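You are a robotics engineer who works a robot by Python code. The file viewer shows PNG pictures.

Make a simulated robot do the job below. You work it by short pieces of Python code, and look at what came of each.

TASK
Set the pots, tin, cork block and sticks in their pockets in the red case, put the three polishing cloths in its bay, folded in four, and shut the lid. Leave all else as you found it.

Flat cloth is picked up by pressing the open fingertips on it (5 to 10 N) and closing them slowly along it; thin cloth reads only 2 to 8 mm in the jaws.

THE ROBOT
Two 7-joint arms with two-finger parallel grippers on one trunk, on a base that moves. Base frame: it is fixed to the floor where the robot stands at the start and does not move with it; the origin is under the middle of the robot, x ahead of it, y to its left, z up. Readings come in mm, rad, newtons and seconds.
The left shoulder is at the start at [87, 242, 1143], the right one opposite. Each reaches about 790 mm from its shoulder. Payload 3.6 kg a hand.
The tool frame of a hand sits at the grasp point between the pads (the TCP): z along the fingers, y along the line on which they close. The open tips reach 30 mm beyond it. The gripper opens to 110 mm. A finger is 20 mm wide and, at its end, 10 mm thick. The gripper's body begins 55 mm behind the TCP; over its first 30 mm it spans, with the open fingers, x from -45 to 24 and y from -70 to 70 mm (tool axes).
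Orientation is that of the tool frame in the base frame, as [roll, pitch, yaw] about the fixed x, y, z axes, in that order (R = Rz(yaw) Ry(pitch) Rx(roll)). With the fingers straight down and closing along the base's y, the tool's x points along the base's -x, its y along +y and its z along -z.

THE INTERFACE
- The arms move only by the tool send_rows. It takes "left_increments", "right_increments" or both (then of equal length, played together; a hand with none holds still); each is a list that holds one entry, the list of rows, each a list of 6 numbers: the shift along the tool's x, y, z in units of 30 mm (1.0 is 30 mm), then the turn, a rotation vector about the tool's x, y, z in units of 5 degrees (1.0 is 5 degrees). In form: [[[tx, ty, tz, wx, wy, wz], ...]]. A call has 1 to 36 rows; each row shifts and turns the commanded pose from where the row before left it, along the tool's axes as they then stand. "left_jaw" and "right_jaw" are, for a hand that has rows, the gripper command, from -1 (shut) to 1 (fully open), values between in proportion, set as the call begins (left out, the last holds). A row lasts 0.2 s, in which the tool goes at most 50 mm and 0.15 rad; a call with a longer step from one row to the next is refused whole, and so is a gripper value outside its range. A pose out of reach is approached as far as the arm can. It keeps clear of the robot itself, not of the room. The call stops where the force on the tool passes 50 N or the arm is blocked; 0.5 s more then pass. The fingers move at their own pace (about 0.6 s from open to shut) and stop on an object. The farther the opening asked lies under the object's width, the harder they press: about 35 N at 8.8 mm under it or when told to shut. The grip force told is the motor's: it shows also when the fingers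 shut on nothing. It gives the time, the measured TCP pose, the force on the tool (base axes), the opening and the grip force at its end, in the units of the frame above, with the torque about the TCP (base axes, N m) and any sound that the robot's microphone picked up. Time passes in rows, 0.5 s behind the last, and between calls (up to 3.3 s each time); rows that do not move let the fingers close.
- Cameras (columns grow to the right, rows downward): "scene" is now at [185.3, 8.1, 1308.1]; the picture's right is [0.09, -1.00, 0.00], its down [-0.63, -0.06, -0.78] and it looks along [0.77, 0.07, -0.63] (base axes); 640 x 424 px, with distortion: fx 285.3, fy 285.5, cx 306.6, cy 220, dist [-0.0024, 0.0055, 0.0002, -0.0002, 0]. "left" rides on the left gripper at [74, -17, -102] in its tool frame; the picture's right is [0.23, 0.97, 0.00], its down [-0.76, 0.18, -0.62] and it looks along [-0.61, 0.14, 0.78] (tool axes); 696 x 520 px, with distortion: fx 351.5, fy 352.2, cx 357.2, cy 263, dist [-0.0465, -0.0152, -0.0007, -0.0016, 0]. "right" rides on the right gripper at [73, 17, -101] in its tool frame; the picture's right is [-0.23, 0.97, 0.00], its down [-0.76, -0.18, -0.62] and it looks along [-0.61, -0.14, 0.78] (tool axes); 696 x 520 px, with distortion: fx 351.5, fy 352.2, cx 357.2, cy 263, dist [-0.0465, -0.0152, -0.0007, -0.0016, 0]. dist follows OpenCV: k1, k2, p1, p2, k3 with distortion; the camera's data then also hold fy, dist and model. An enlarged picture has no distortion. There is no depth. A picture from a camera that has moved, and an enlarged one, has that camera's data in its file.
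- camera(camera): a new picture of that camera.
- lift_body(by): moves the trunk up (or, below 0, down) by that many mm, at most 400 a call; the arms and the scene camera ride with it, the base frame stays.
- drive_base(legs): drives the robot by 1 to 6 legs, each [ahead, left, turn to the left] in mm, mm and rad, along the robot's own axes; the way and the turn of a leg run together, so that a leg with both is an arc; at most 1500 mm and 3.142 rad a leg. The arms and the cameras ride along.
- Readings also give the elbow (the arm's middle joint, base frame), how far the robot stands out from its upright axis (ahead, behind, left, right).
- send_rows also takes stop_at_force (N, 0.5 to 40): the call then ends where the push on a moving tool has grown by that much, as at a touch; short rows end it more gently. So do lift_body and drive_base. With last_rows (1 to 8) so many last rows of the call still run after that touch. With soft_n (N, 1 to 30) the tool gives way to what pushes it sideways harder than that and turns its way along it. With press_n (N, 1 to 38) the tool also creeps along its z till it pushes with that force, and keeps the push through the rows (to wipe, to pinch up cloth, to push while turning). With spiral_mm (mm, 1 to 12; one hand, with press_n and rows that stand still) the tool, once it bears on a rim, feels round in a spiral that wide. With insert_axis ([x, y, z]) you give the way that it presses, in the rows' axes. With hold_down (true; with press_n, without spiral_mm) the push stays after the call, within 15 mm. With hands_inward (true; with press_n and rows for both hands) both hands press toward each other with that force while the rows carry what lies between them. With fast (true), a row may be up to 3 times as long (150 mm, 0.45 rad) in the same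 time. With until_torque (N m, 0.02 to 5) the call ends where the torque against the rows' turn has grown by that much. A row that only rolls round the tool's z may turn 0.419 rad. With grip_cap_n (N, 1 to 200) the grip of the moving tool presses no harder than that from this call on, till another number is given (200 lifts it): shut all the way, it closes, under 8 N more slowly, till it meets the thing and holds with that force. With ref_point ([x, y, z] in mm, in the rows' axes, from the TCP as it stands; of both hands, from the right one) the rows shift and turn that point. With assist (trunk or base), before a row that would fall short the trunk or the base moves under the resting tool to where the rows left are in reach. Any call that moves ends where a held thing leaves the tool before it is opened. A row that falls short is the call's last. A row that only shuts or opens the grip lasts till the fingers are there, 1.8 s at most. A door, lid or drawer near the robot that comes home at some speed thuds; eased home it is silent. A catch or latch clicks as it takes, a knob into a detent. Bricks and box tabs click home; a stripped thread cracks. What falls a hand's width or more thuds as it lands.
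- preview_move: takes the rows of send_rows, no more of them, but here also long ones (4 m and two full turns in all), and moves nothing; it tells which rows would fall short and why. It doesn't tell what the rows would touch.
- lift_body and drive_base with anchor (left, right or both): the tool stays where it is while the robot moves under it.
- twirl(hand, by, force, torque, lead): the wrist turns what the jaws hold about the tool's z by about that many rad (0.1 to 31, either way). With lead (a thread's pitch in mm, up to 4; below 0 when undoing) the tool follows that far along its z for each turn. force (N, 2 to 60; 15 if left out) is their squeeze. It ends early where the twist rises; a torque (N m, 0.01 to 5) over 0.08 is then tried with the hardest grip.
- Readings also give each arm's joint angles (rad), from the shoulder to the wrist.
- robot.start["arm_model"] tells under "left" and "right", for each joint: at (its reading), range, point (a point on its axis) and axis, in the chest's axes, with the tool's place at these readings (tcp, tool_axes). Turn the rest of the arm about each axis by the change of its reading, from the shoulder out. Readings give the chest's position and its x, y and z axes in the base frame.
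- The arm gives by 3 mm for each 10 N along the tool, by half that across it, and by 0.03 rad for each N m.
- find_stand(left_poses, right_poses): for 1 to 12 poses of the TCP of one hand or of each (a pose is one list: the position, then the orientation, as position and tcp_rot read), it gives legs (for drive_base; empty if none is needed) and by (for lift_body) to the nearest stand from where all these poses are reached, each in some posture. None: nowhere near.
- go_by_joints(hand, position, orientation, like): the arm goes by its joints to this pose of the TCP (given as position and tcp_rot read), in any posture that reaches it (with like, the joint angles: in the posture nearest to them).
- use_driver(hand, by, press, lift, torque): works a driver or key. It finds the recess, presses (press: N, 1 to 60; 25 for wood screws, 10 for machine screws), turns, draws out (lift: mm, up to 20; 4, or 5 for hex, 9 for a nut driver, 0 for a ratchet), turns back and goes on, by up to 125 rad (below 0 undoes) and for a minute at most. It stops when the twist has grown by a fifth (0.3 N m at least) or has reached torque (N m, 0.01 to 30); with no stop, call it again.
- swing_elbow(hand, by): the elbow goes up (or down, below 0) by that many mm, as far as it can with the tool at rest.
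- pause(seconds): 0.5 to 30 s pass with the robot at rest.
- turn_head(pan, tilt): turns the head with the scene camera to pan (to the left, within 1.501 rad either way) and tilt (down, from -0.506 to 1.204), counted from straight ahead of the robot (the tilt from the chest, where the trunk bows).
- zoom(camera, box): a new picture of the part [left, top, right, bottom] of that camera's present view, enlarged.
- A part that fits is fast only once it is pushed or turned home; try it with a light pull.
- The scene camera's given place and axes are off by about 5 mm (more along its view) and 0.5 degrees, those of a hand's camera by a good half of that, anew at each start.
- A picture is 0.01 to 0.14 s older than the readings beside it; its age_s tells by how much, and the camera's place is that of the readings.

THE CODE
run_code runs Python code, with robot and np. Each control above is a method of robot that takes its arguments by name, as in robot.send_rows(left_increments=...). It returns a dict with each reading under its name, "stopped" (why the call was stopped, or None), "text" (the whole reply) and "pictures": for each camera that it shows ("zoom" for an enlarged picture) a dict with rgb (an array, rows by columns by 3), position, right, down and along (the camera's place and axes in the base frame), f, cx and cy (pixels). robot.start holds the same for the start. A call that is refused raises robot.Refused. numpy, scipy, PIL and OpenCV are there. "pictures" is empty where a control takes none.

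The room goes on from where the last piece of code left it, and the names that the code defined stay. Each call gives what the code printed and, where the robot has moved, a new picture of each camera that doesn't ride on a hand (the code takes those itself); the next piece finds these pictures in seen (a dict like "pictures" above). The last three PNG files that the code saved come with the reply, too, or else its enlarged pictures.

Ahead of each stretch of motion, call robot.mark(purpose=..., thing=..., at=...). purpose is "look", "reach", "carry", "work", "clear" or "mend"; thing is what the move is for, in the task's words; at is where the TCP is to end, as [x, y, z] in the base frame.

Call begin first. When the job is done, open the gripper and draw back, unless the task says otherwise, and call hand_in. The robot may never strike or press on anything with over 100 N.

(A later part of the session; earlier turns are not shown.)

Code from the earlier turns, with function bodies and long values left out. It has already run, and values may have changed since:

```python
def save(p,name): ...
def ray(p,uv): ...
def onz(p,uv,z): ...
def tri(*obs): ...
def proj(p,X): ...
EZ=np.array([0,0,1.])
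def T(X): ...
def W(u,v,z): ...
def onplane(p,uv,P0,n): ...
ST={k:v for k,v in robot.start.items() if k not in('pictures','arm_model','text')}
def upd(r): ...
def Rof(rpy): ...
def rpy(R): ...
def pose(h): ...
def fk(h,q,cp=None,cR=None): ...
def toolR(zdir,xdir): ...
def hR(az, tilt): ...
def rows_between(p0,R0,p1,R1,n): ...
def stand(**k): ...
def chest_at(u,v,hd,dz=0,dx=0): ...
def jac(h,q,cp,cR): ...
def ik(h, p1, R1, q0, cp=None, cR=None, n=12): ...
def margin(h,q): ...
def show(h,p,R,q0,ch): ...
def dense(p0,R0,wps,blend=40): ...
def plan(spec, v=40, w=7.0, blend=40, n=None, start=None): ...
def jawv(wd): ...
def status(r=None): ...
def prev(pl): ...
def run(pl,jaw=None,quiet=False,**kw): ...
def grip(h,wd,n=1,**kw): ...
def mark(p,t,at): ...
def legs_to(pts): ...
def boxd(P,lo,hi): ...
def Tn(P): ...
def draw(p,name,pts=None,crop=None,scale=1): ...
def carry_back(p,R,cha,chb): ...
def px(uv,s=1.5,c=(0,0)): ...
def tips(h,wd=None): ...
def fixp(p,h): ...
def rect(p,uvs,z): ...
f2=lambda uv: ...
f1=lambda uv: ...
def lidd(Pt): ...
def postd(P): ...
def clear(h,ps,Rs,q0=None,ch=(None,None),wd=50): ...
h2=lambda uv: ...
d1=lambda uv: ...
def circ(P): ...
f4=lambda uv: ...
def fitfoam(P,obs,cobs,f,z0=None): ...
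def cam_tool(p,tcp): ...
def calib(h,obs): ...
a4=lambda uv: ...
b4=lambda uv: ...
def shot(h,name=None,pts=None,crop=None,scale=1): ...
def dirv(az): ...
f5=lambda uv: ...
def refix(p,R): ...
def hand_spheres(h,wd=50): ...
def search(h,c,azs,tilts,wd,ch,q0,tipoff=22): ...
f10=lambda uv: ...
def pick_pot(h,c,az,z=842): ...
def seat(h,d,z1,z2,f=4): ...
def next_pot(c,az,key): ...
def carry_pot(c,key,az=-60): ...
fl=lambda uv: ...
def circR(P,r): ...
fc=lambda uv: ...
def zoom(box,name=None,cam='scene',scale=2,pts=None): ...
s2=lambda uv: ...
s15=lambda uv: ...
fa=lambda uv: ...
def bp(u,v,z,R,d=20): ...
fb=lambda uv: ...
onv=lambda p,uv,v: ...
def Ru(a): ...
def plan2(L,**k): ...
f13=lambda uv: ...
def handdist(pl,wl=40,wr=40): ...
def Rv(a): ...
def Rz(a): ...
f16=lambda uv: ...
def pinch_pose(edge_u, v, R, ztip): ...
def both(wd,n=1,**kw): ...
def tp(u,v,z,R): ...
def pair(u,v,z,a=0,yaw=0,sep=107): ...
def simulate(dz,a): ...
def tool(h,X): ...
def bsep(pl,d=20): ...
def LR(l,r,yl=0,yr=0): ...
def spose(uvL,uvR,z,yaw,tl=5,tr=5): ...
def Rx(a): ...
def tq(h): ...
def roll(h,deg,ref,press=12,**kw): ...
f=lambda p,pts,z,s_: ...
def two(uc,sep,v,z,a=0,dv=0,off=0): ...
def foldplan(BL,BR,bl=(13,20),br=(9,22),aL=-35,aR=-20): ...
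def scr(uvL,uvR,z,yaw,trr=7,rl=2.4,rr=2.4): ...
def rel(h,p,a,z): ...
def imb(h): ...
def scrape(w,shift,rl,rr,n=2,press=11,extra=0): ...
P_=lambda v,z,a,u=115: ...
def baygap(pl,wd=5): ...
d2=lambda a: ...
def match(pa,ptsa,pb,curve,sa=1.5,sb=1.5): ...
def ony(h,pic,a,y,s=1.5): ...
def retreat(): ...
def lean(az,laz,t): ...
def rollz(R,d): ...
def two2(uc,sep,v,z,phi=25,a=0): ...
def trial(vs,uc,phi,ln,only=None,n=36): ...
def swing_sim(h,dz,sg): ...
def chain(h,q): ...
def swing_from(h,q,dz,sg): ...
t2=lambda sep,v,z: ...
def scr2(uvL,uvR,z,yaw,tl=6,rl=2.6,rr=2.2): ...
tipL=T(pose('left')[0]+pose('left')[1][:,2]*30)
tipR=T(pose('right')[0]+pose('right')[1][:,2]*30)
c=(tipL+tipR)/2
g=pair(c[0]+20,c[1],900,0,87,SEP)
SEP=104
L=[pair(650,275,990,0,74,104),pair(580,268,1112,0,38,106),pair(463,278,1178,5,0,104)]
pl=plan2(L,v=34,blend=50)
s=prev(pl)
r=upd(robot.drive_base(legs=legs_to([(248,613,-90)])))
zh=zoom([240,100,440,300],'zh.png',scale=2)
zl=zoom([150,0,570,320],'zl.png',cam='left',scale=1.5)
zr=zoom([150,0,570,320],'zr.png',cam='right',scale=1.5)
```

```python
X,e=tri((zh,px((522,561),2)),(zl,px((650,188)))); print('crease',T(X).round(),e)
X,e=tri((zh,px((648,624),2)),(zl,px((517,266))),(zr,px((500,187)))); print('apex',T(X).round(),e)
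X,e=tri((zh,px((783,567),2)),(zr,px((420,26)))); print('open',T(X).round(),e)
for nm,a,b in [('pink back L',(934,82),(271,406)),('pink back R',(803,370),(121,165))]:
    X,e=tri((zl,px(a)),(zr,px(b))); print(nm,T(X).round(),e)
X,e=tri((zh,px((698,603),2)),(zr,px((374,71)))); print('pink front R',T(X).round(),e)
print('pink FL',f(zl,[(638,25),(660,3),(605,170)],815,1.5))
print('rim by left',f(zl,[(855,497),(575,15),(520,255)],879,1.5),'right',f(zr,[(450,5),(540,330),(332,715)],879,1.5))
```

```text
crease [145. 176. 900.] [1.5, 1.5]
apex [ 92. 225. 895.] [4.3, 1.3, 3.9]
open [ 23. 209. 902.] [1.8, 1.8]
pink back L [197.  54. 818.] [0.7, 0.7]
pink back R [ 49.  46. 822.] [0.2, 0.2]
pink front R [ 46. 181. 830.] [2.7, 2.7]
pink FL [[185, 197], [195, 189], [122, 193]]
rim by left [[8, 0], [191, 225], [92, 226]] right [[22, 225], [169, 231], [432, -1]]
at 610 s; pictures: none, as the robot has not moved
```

```python
def P2(v,z,a,u=128,y=0,dl=4):
    (pl_,Rl),(pr_,Rr_)=pair(u,v,z,a,y,SEP); return (pl_+EZ*dl/2,Rl),(pr_-EZ*dl/2,Rr_)
L=[P2(v,z,a) for v,z,a in [(196,1160,5),(196,1110,5),(150,1094,2),(104,1066,-2)]]
L2=[P2(v,z,a) for v,z,a in [(66,1016,-6),(42,955,-10)]]
print(prev(plan2(L+L2,v=24,blend=20)))
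pl=plan2(L,v=24,blend=20)
s=prev(pl); print(s,len(pl['left']['rows']),handdist(pl,11,6))
assert s.startswith('every')
mark('carry','white polishing cloth',L2[-1][0][0])
run(pl)
zh=zoom([250,150,410,290],'zh.png',scale=2)
zl=zoom([100,0,600,320],'zl.png',cam='left',scale=1.5)
zr=zoom([100,0,600,320],'zr.png',cam='right',scale=1.5)
```

```text
every row is in reach
every row is in reach 9 42
left T [ 184.9  105.8 1097.1] F [-0.9, 0.6, 0.4] w 10.6 g 35.2 q [1.36, -0.05, -0.94, 1.26, 1.98, -2.41, 0.44] elb [ 436.  258. 1169.]
right T [  71.6  105.1 1093.7] F [-0.8, 1.2, 0.1] w 5.3 g 25.5 q [1.66, 0.66, -1.46, 1.63, -2.1, 1.85, 1.94] elb [-175.  300. 1251.]
base [244. 615.] -90.9 chest [659.7, 702.8, 1249.9]
>> left joints allow a turn about the tool's z of: [3.665, -3.316]
>> right joints allow a turn about the tool's z of: [1.396, -4.887]
at 613 s; pictures: scene, zh.png, zl.png, zr.png
```

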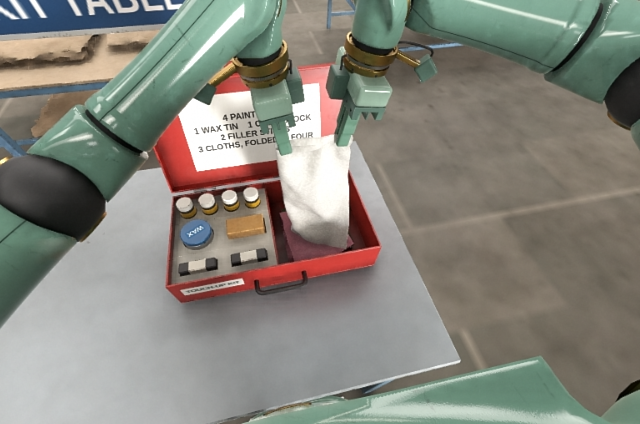

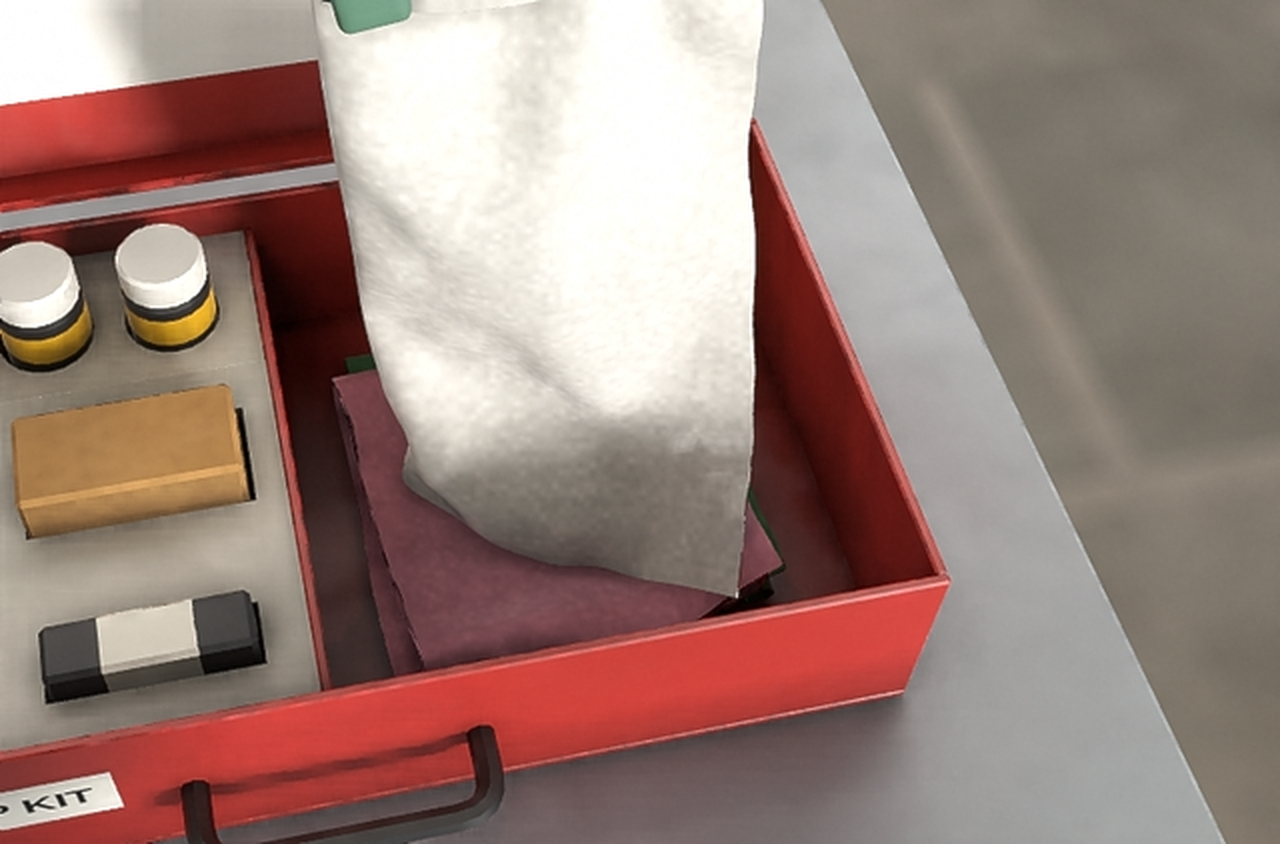

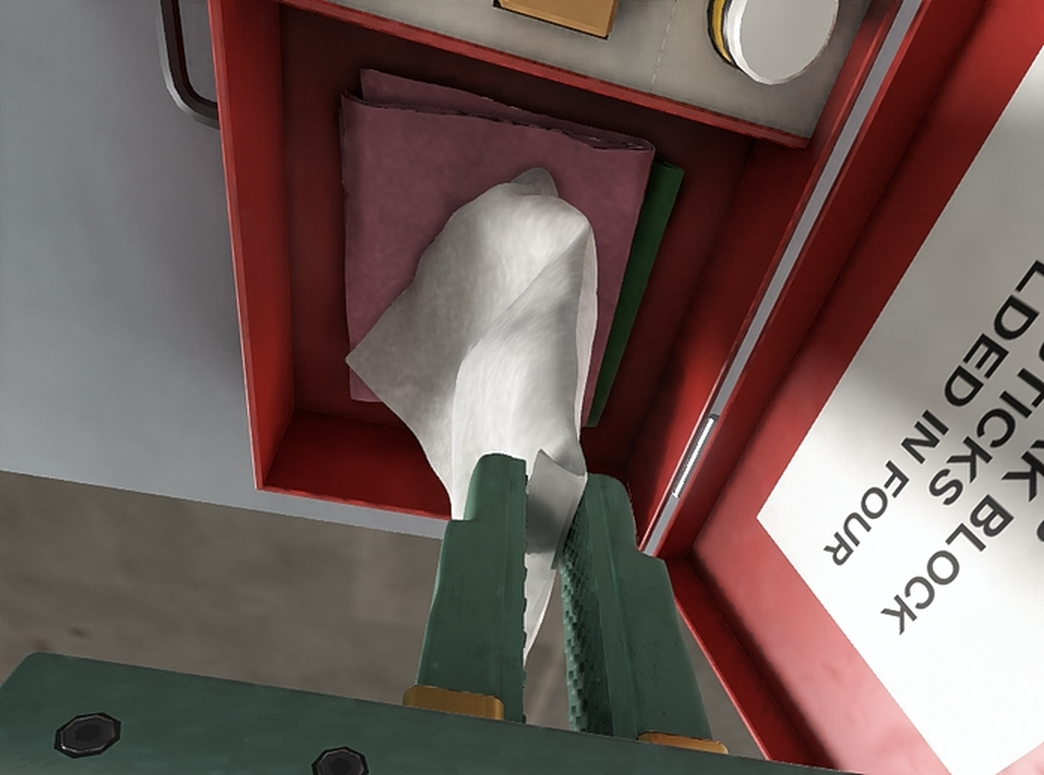

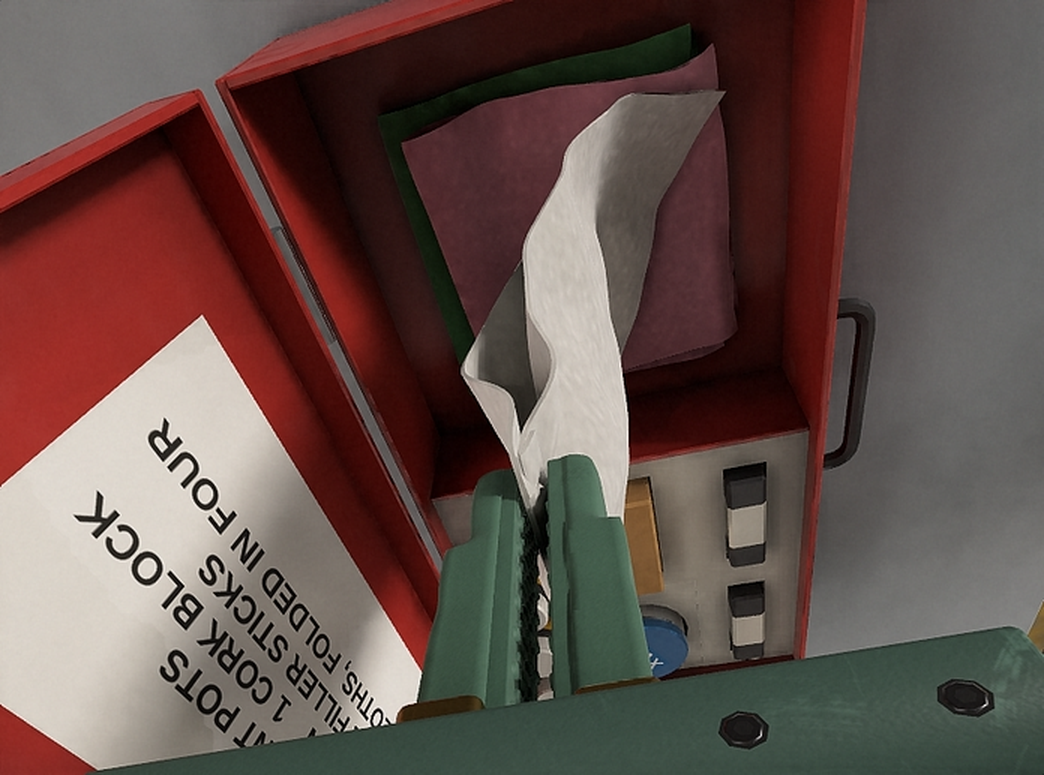

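```python
L=[P2(125,1100,0,dl=2),P2(205,1122,5,y=12,dl=0)]
pl=plan2(L,v=22,blend=20)
s=prev(pl); print(s,len(pl['left']['rows']),handdist(pl,11,6))
assert s.startswith('every')
mark('mend','white polishing cloth',L[-1][0][0])
run(pl)
zh=zoom([250,150,410,290],'zh.png',scale=2)
zl=zoom([100,0,600,320],'zl.png',cam='left',scale=1.5)
zr=zoom([100,0,600,320],'zr.png',cam='right',scale=1.5)
```

```text
every row is in reach 7 41
left T [ 184.7  213.9 1152.2] F [-0.6, 0.6, 0.4] w 10.9 g 34.8 q [1.55, 0.09, -1.13, 1.65, 2.39, -2.32, 1.05] elb [ 479.  245. 1221.]
right T [  72.2  190.4 1152. ] F [-0.2, 0.5, 0.3] w 5.3 g 24.8 q [1.8, 0.74, -1.44, 1.85, -1.94, 2.07, 1.82] elb [-196.  317. 1283.]
base [244. 615.] -90.9 chest [659.4, 701.9, 1248.5]
>> left joints allow a turn about the tool's z of: [4.363, -2.967]
>> right joints allow a turn about the tool's z of: [1.571, -4.887]
at 616 s; pictures: scene, zh.png, zl.png, zr.png
```

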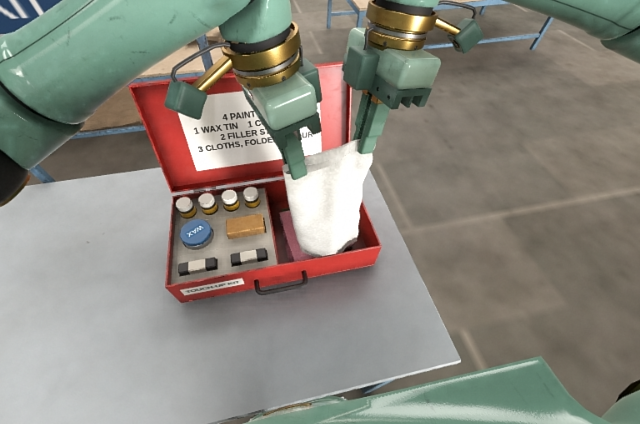

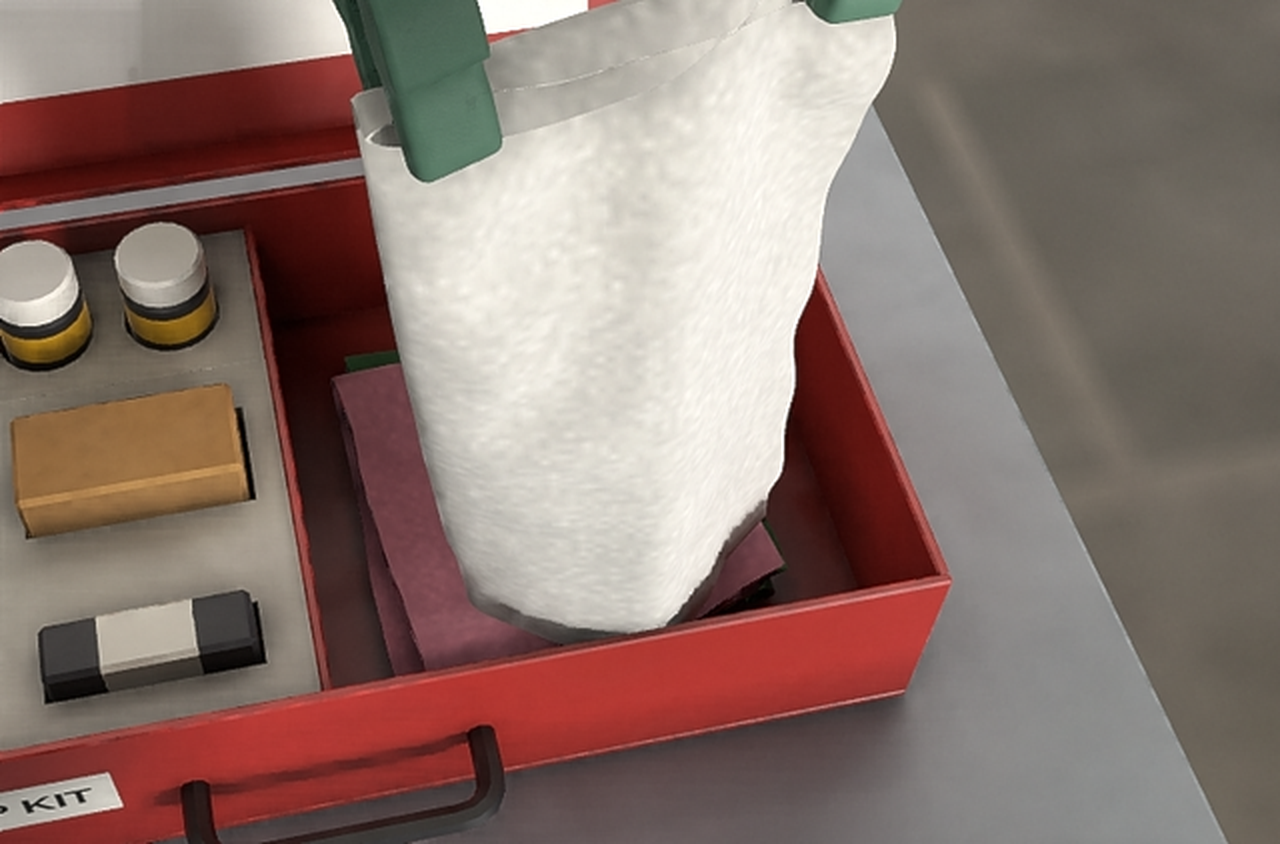

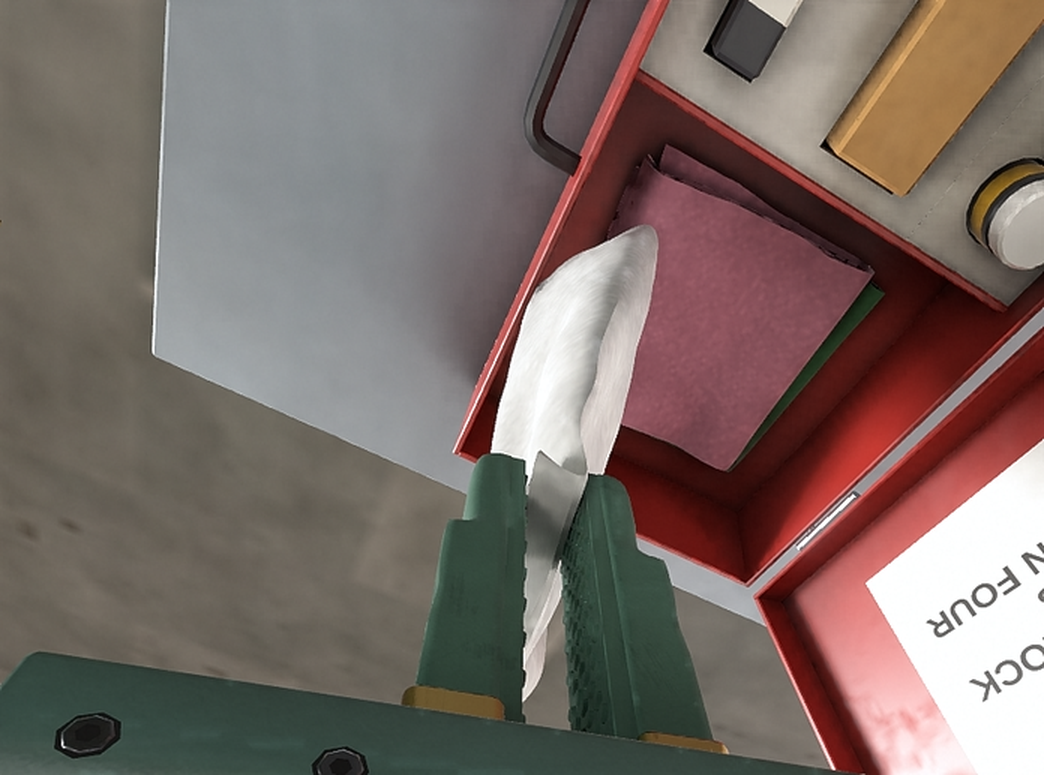

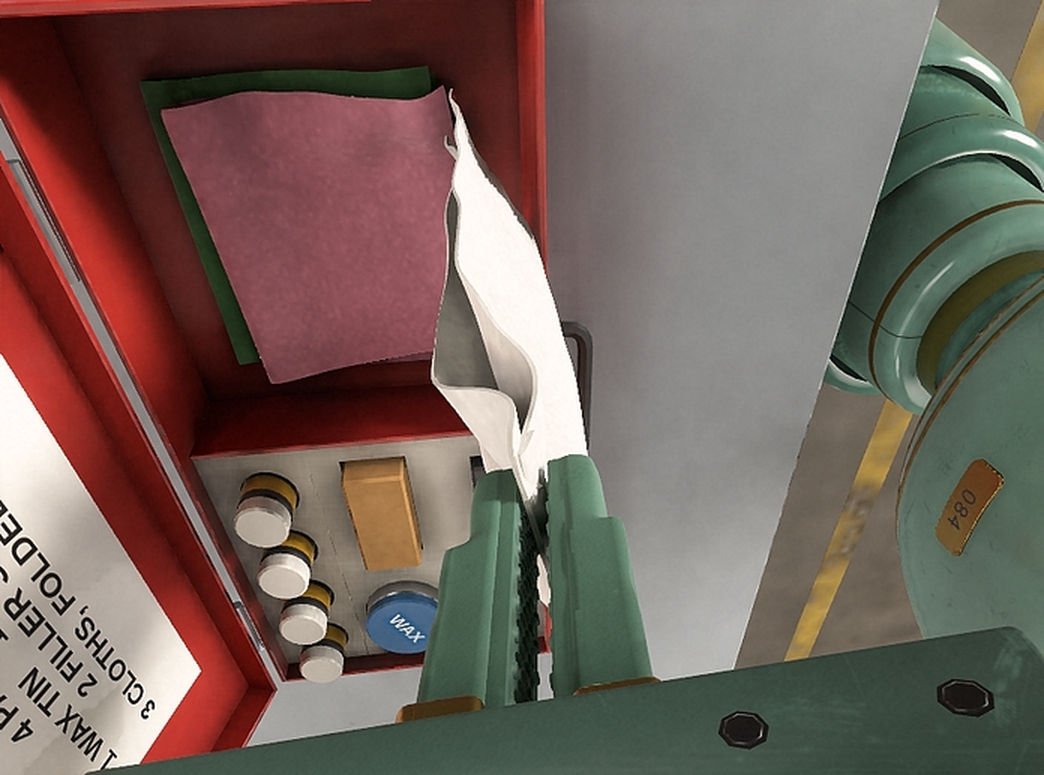

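```python
X,e=tri((zh,px((471,598),2)),(zl,px((648,227)))); print('crease',T(X).round(),e)
X,e=tri((zh,px((765,520),2)),(zr,px((451,89)))); print('open',T(X).round(),e)
print('apex',f(zl,[(535,290)],842,1.5),f(zr,[(535,240)],842,1.5))
# pink's left edge heights by head + left camera
for X,e in match(zh,[(345,420),(375,500),(400,590),(425,665)],zl,[(873,271),(820,252),(790,232),(740,207),(690,188),(648,158)],2,1.5): print('pink left edge',T(X).round(),e)
for X,e in match(zl,[(640,175),(625,200),(610,235)],zr,[(445,87),(449,120),(447,200),(440,290),(436,355)],1.5,1.5): print('pink front',T(X).round(),e)
```

```text
crease [169. 183. 852.] [0.6, 0.6]
open [ 49. 181. 853.] [9.7, 9.7]
apex [[107, 221]] [[113, 226]]
pink left edge [202. 109. 869.] [0.0, 0.0]
pink left edge [195. 122. 832.] [0.1, 0.1]
pink left edge [194. 178. 858.] [0.0, 0.0]
pink left edge [188. 192. 824.] [0.1, 0.1]
pink front [146. 179. 666.] [0.1, 0.1]
pink front [129. 181. 675.] [0.1, 0.1]
pink front [112. 182. 703.] [0.1, 0.1]
at 616 s; pictures: none, as the robot has not moved
```

```python
LA=[P2(v,z,a,u=132,y=y,dl=0) for v,z,a,y in [(44,1120,-8,10),(42,1102,-8,10),(100,1090,-4,6),(145,1062,0,3),(180,1012,3,0),(203,955,5,0)]]
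LF=[pair(u,v,z,a,0,SEP) for u,v,z,a in [(128,165,935,6),(125,125,900,7),(122,102,873,8),(122,93,853,8)]]
pl=plan2(LA+LF,v=26,blend=15)
print(len(pl['left']['rows']),prev(pl),baygap(pl,32))
cp=np.array(ST['chest position']); cR=np.array(ST['chest axes']).T
for h in pl:
    clear(h,pl[h]['p'],pl[h]['R'],wd=32)
    q=np.array(ST[h+'_joint angles']); qs=[]
    for p_,R_ in zip(pl[h]['p'],pl[h]['R']): q,e,_=ik(h,p_,R_,q,n=3); qs.append(q[3])
    print(np.round(qs,2))
```

```text
23 every row is in reach [33, 42]
left lid/hand 34 lid/arm 67 case -31 table 53 post 206 | J2 margin 0.15 err 0
[1.65 1.61 1.53 1.45 1.36 1.27 1.16 1.07 1.16 1.27 1.36 1.43 1.49 1.53
 1.56 1.58 1.58 1.49 1.36 1.23 1.08 0.89 0.68 0.58]
right lid/hand 34 lid/arm 67 case -31 table 53 post 245 | J4 margin 0.58 err 0
[1.85 1.81 1.73 1.64 1.55 1.46 1.36 1.32 1.43 1.54 1.64 1.72 1.8  1.85
 1.9  1.92 1.93 1.85 1.74 1.62 1.49 1.36 1.23 1.18]
at 616 s; pictures: scene
```

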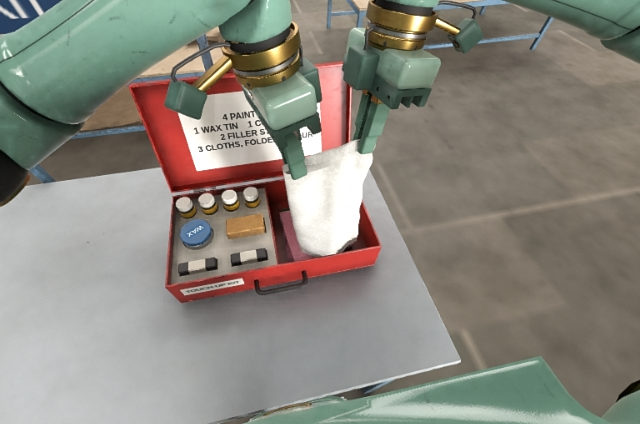

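```python
pl=plan2(LA[:4],v=22,blend=12)
s=prev(pl); assert s.startswith('every')
mark('carry','white polishing cloth',LA[-1][0][0])
run(pl)
zh=zoom([250,150,410,290],'zh.png',scale=1.5)
zl=zoom([100,0,600,320],'zl.png',cam='left',scale=1.5)
zr=zoom([100,0,600,320],'zr.png',cam='right',scale=1.5)
```

```text
left T [ 188.2  147.4 1091.9] F [-0.3, 0.1, 0.4] w 10.9 g 35.2 q [1.35, 0.02, -1.03, 1.46, 2.1, -2.4, 0.67] elb [ 460.  257. 1162.]
right T [  75.8  143.  1091.1] F [-0.1, 0.3, 0.4] w 5.3 g 25.1 q [1.66, 0.71, -1.45, 1.77, -2.08, 1.88, 1.97] elb [-187.  309. 1247.]
base [244. 615.] -90.9 chest [659.6, 702.3, 1248.8]
>> left joints allow a turn about the tool's z of: [3.84, -3.316]
>> right joints allow a turn about the tool's z of: [1.396, -5.061]
at 620 s; pictures: scene, zh.png, zl.png, zr.png
```

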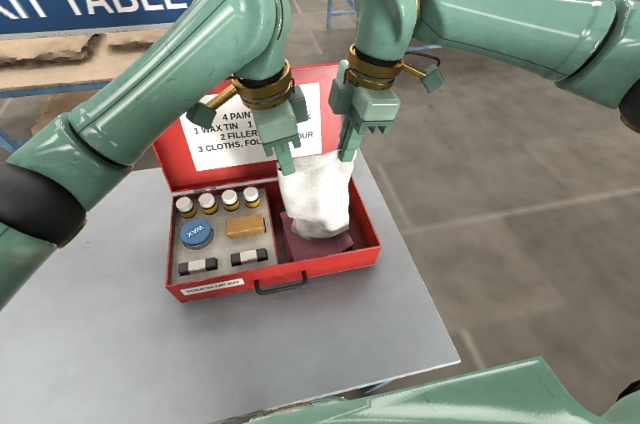

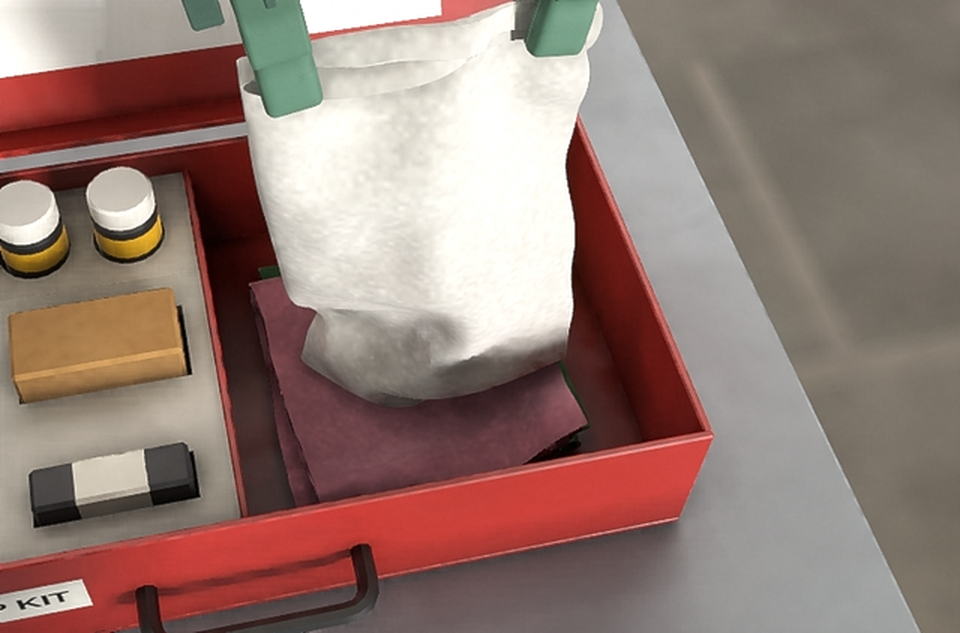

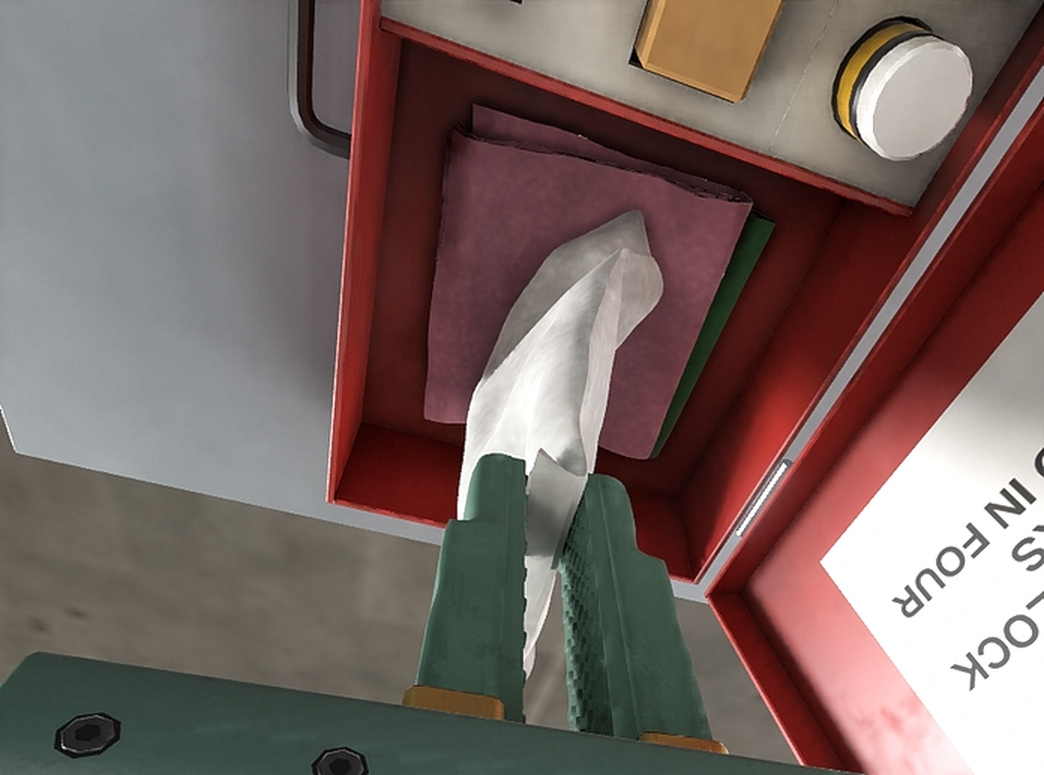

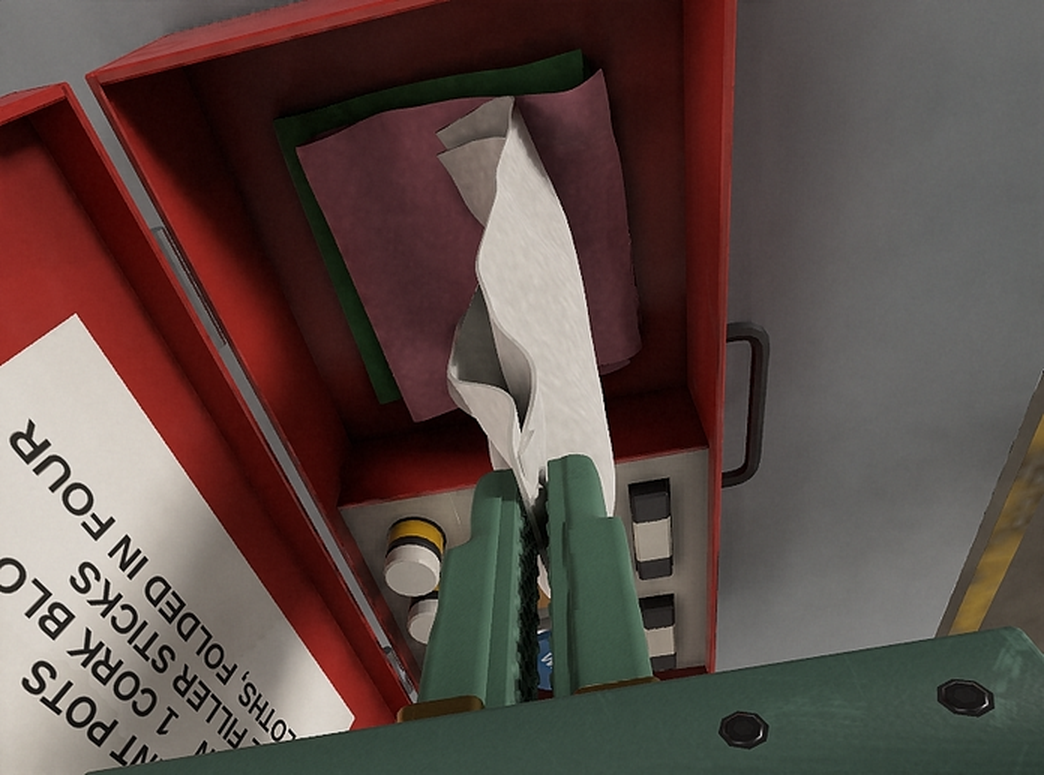

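```python
X,e=tri((zh,px((303,358))),(zl,px((637,210)))); print('crease tip',T(X).round(),e)
X,e=tri((zh,px((297,304))),(zl,px((622,249)))); print('kink top',T(X).round(),e)
X,e=tri((zh,px((565,360))),(zr,px((513,97)))); print('open bend',T(X).round(),e)
print('open corners',f(zr,[(437,135),(438,154)],824,1.5))
for X,e in match(zh,[(330,385),(370,402),(410,405)],zl,[(637,210),(600,226),(555,250),(520,295),(495,350),(480,385)]): print('edge',T(X).round(),e)
zl2=zoom([330,60,480,200],'zl2.png',cam='left',scale=1.5)
zh2=zoom([280,200,360,250],'zh2.png',scale=1.5)
```

```text
crease tip [181. 103. 816.] [0.3, 0.3]
kink top [183. 116. 882.] [0.3, 0.3]
open bend [ 48. 145. 832.] [1.9, 1.9]
open corners [[55, 110], [62, 108]]
edge [167. 104. 786.] [0.0, 0.0]
edge [151. 133. 809.] [0.0, 0.0]
edge [131. 144. 816.] [0.1, 0.1]
at 620 s; pictures: zl2.png, zh2.png
```

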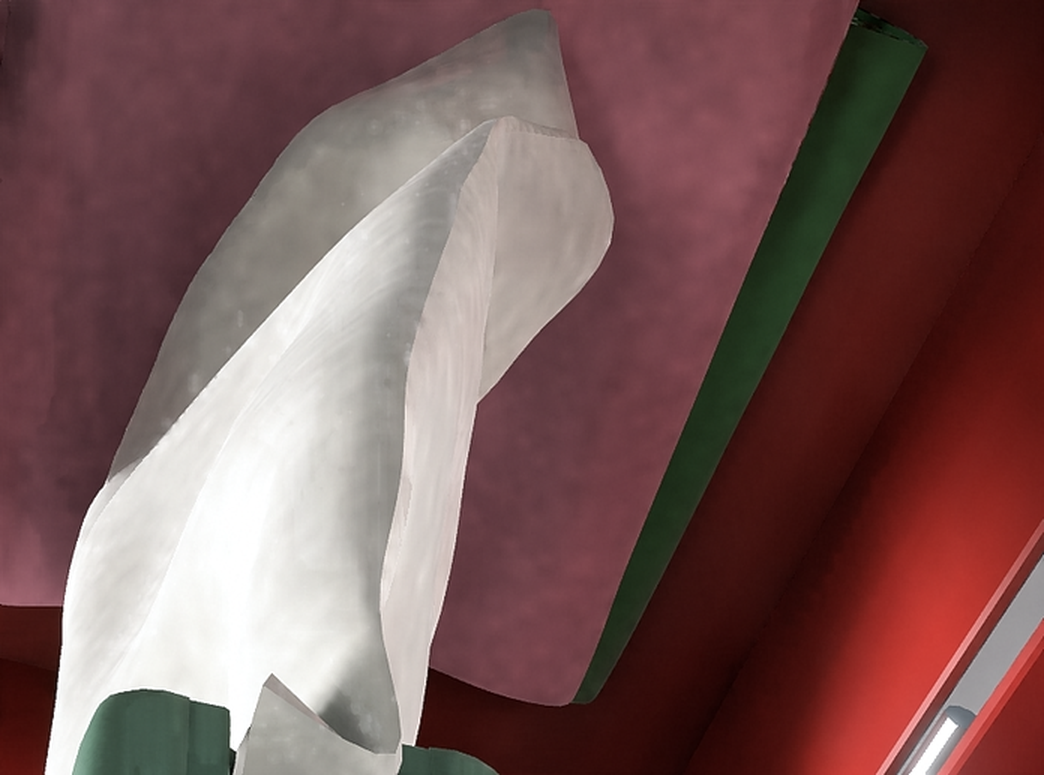

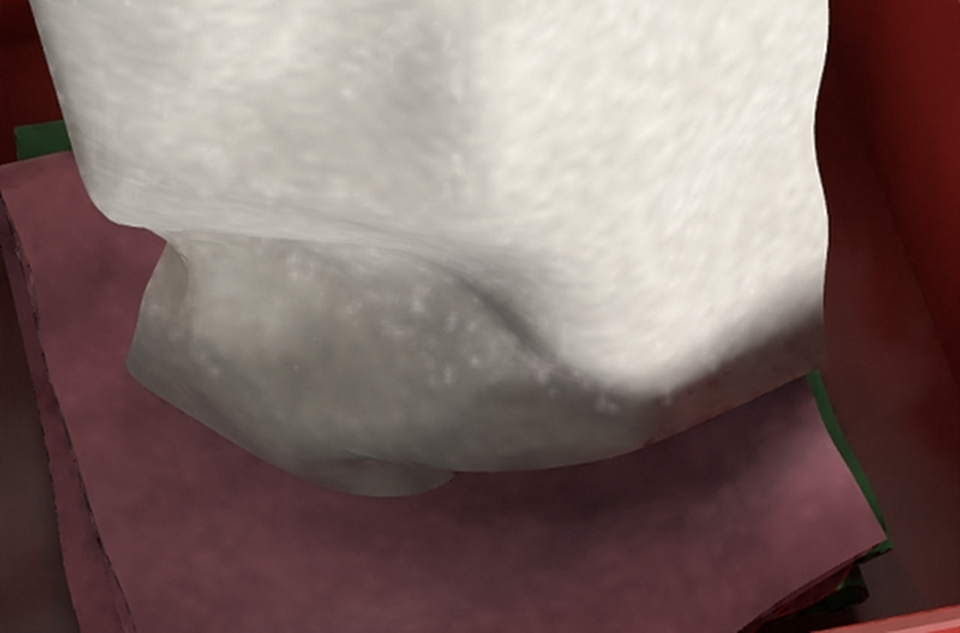

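```python
L=[P2(v,z,a,u=132,y=y,dl=0) for v,z,a,y in [(120,1104,-2,6),(60,1108,-7,10),(20,1104,-9,10),(19,1074,-9,10)]]
L2=[P2(v,z,a,u=132,y=y,dl=0) for v,z,a,y in [(95,1065,-4,6),(140,1050,0,3),(175,1028,3,1),(198,995,5,0),(207,950,5,0)]]
pa=plan2(L+L2,v=26,blend=10); print(prev(pa),len(pa['left']['rows']))
for h in pa: clear(h,pa[h]['p'],pa[h]['R'],wd=11)
pl=plan2(L,v=20,blend=10)
s=prev(pl); assert s.startswith('every')
mark('mend','white polishing cloth',L[-1][0][0])
run(pl)
zh=zoom([260,150,400,270],'zh.png',scale=1.5)
zl=zoom([150,0,570,320],'zl.png',cam='left',scale=1.5)
zr=zoom([150,0,570,320],'zr.png',cam='right',scale=1.5)
```

```text
every row is in reach 18
left lid/hand 83 lid/arm 186 case 68 table 152 post 185 | J2 margin 0.25 err 0
right lid/hand 65 lid/arm 168 case 68 table 152 post 228 | J4 margin 0.57 err 0
left T [ 186.7   33.6 1103.4] F [-0.3, 0.0, -0.1] w 10.6 g 35.0 q [1.43, -0.15, -0.89, 0.96, 1.63, -2.18, 0.23] elb [ 408.  257. 1194.]
right T [  75.2   13.3 1104. ] F [-0.4, 0.9, 0.1] w 5.0 g 25.1 q [1.7, 0.48, -1.48, 1.2, -2.08, 1.76, 1.55] elb [-124.  274. 1259.]
base [244. 615.] -90.9 chest [659.6, 702.1, 1248.6]
>> left joints allow a turn about the tool's z of: [3.142, -2.793]
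>> right joints allow a turn about the tool's z of: [1.745, -4.538]
at 623 s; pictures: scene, zh.png, zl.png, zr.png
```

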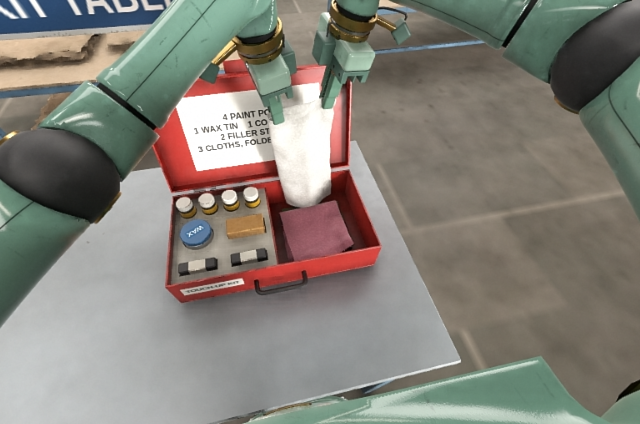

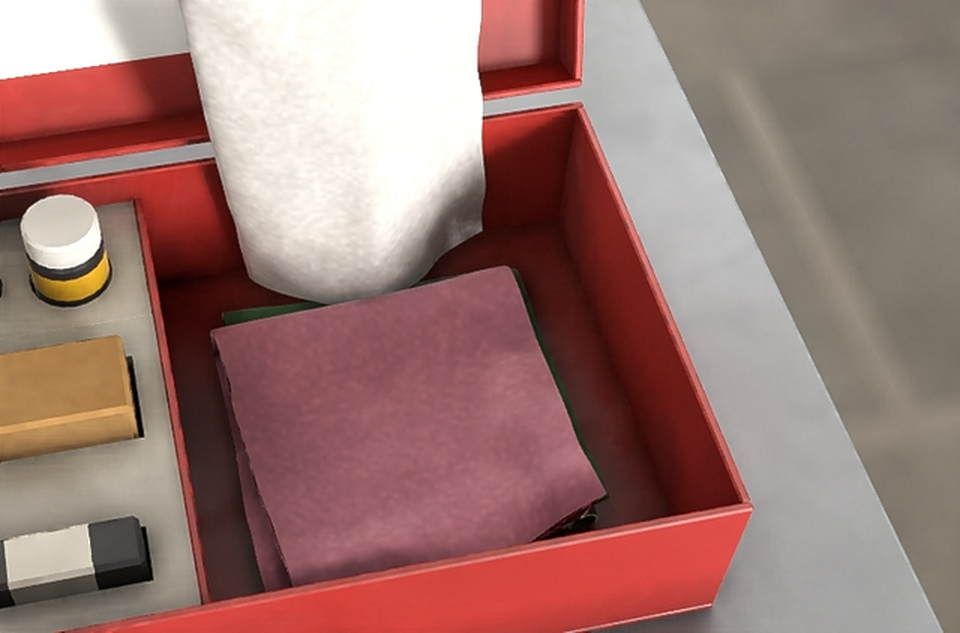

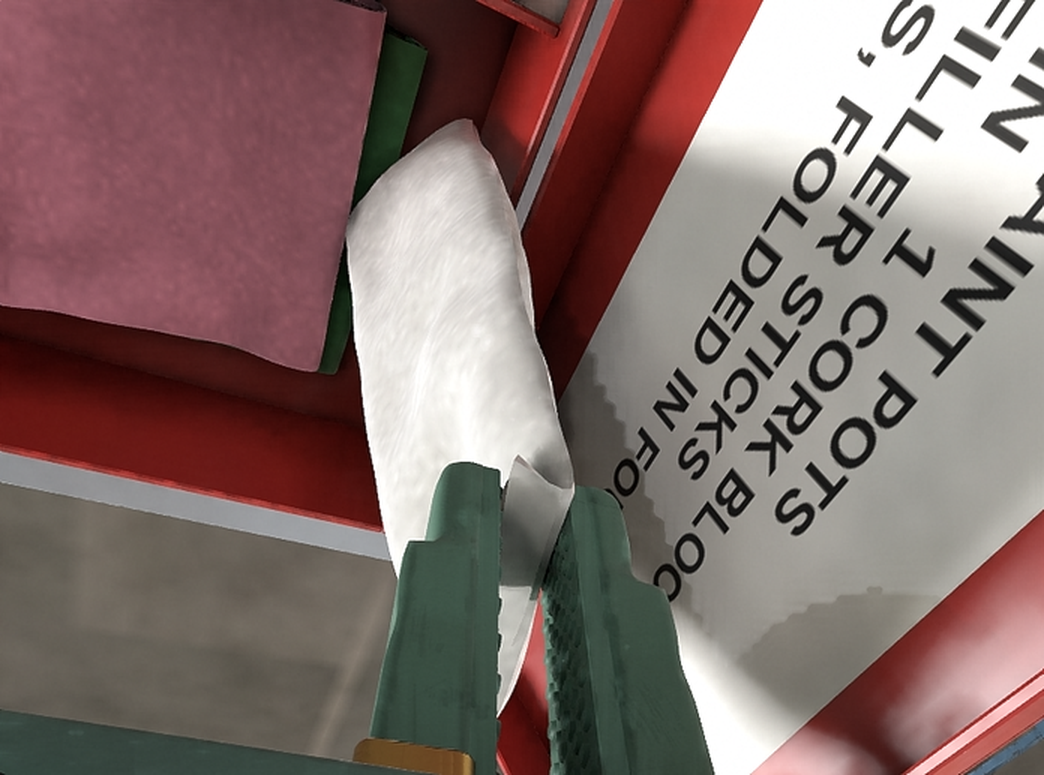

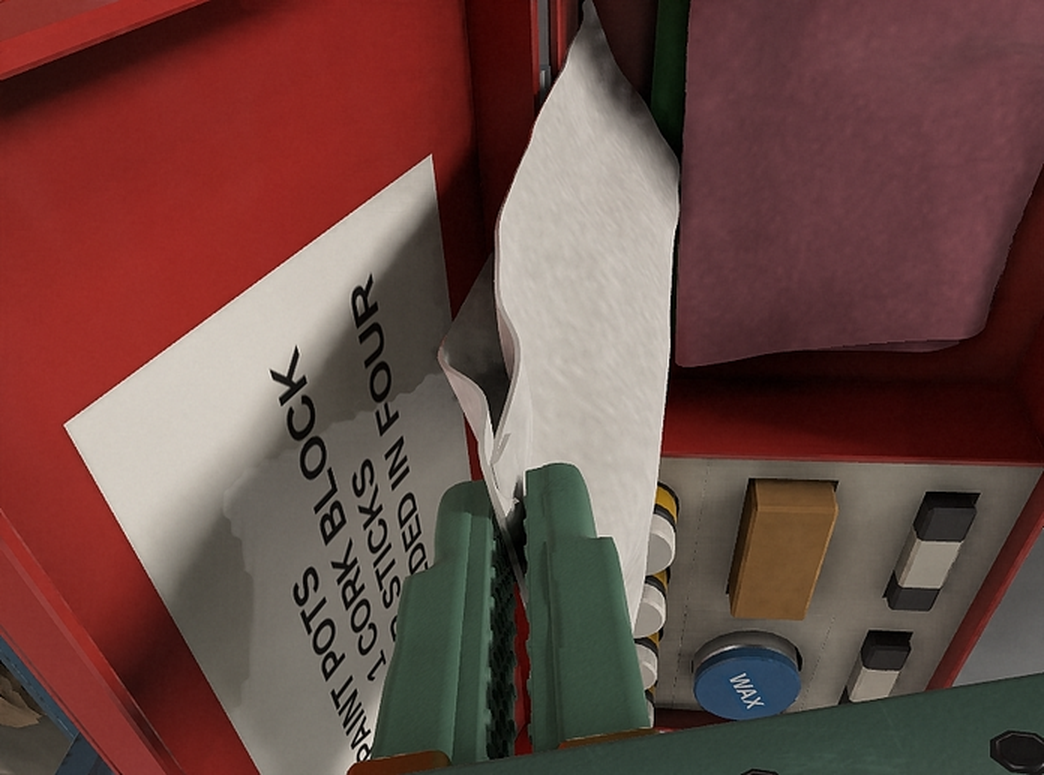

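```python
LB=[P2(v,z,a,u=132,y=y,dl=0) for v,z,a,y in [(60,1072,-6,8),(100,1066,-3,5),(145,1051,1,2),(182,1028,4,0)]]
pl=plan2(LB,v=22,blend=15)
s=prev(pl); assert s.startswith('every')
mark('work','white polishing cloth',L2[-1][0][0])
run(pl)
zh=zoom([250,150,410,290],'zh.png',scale=1.5)
zl=zoom([150,0,620,320],'zl.png',cam='left',scale=1.5)
zr=zoom([100,0,570,320],'zr.png',cam='right',scale=1.5)
```

```text
left T [ 189.6  180.4 1057.5] F [-0.6, 0.2, -0.1] w 10.9 g 35.2 q [1.25, 0.05, -1.05, 1.55, 2.12, -2.4, 0.68] elb [ 468.  266. 1135.]
right T [  76.1  180.3 1058. ] F [0.2, 0.5, 0.9] w 5.3 g 25.3 q [1.57, 0.76, -1.45, 1.89, -2.08, 1.86, 2.1] elb [-199.  319. 1226.]
base [244. 615.] -90.9 chest [659.7, 702.6, 1249.0]
>> left joints allow a turn about the tool's z of: [3.84, -3.316]
>> right joints allow a turn about the tool's z of: [1.396, -5.236]
at 625 s; pictures: scene, zh.png, zl.png, zr.png
```

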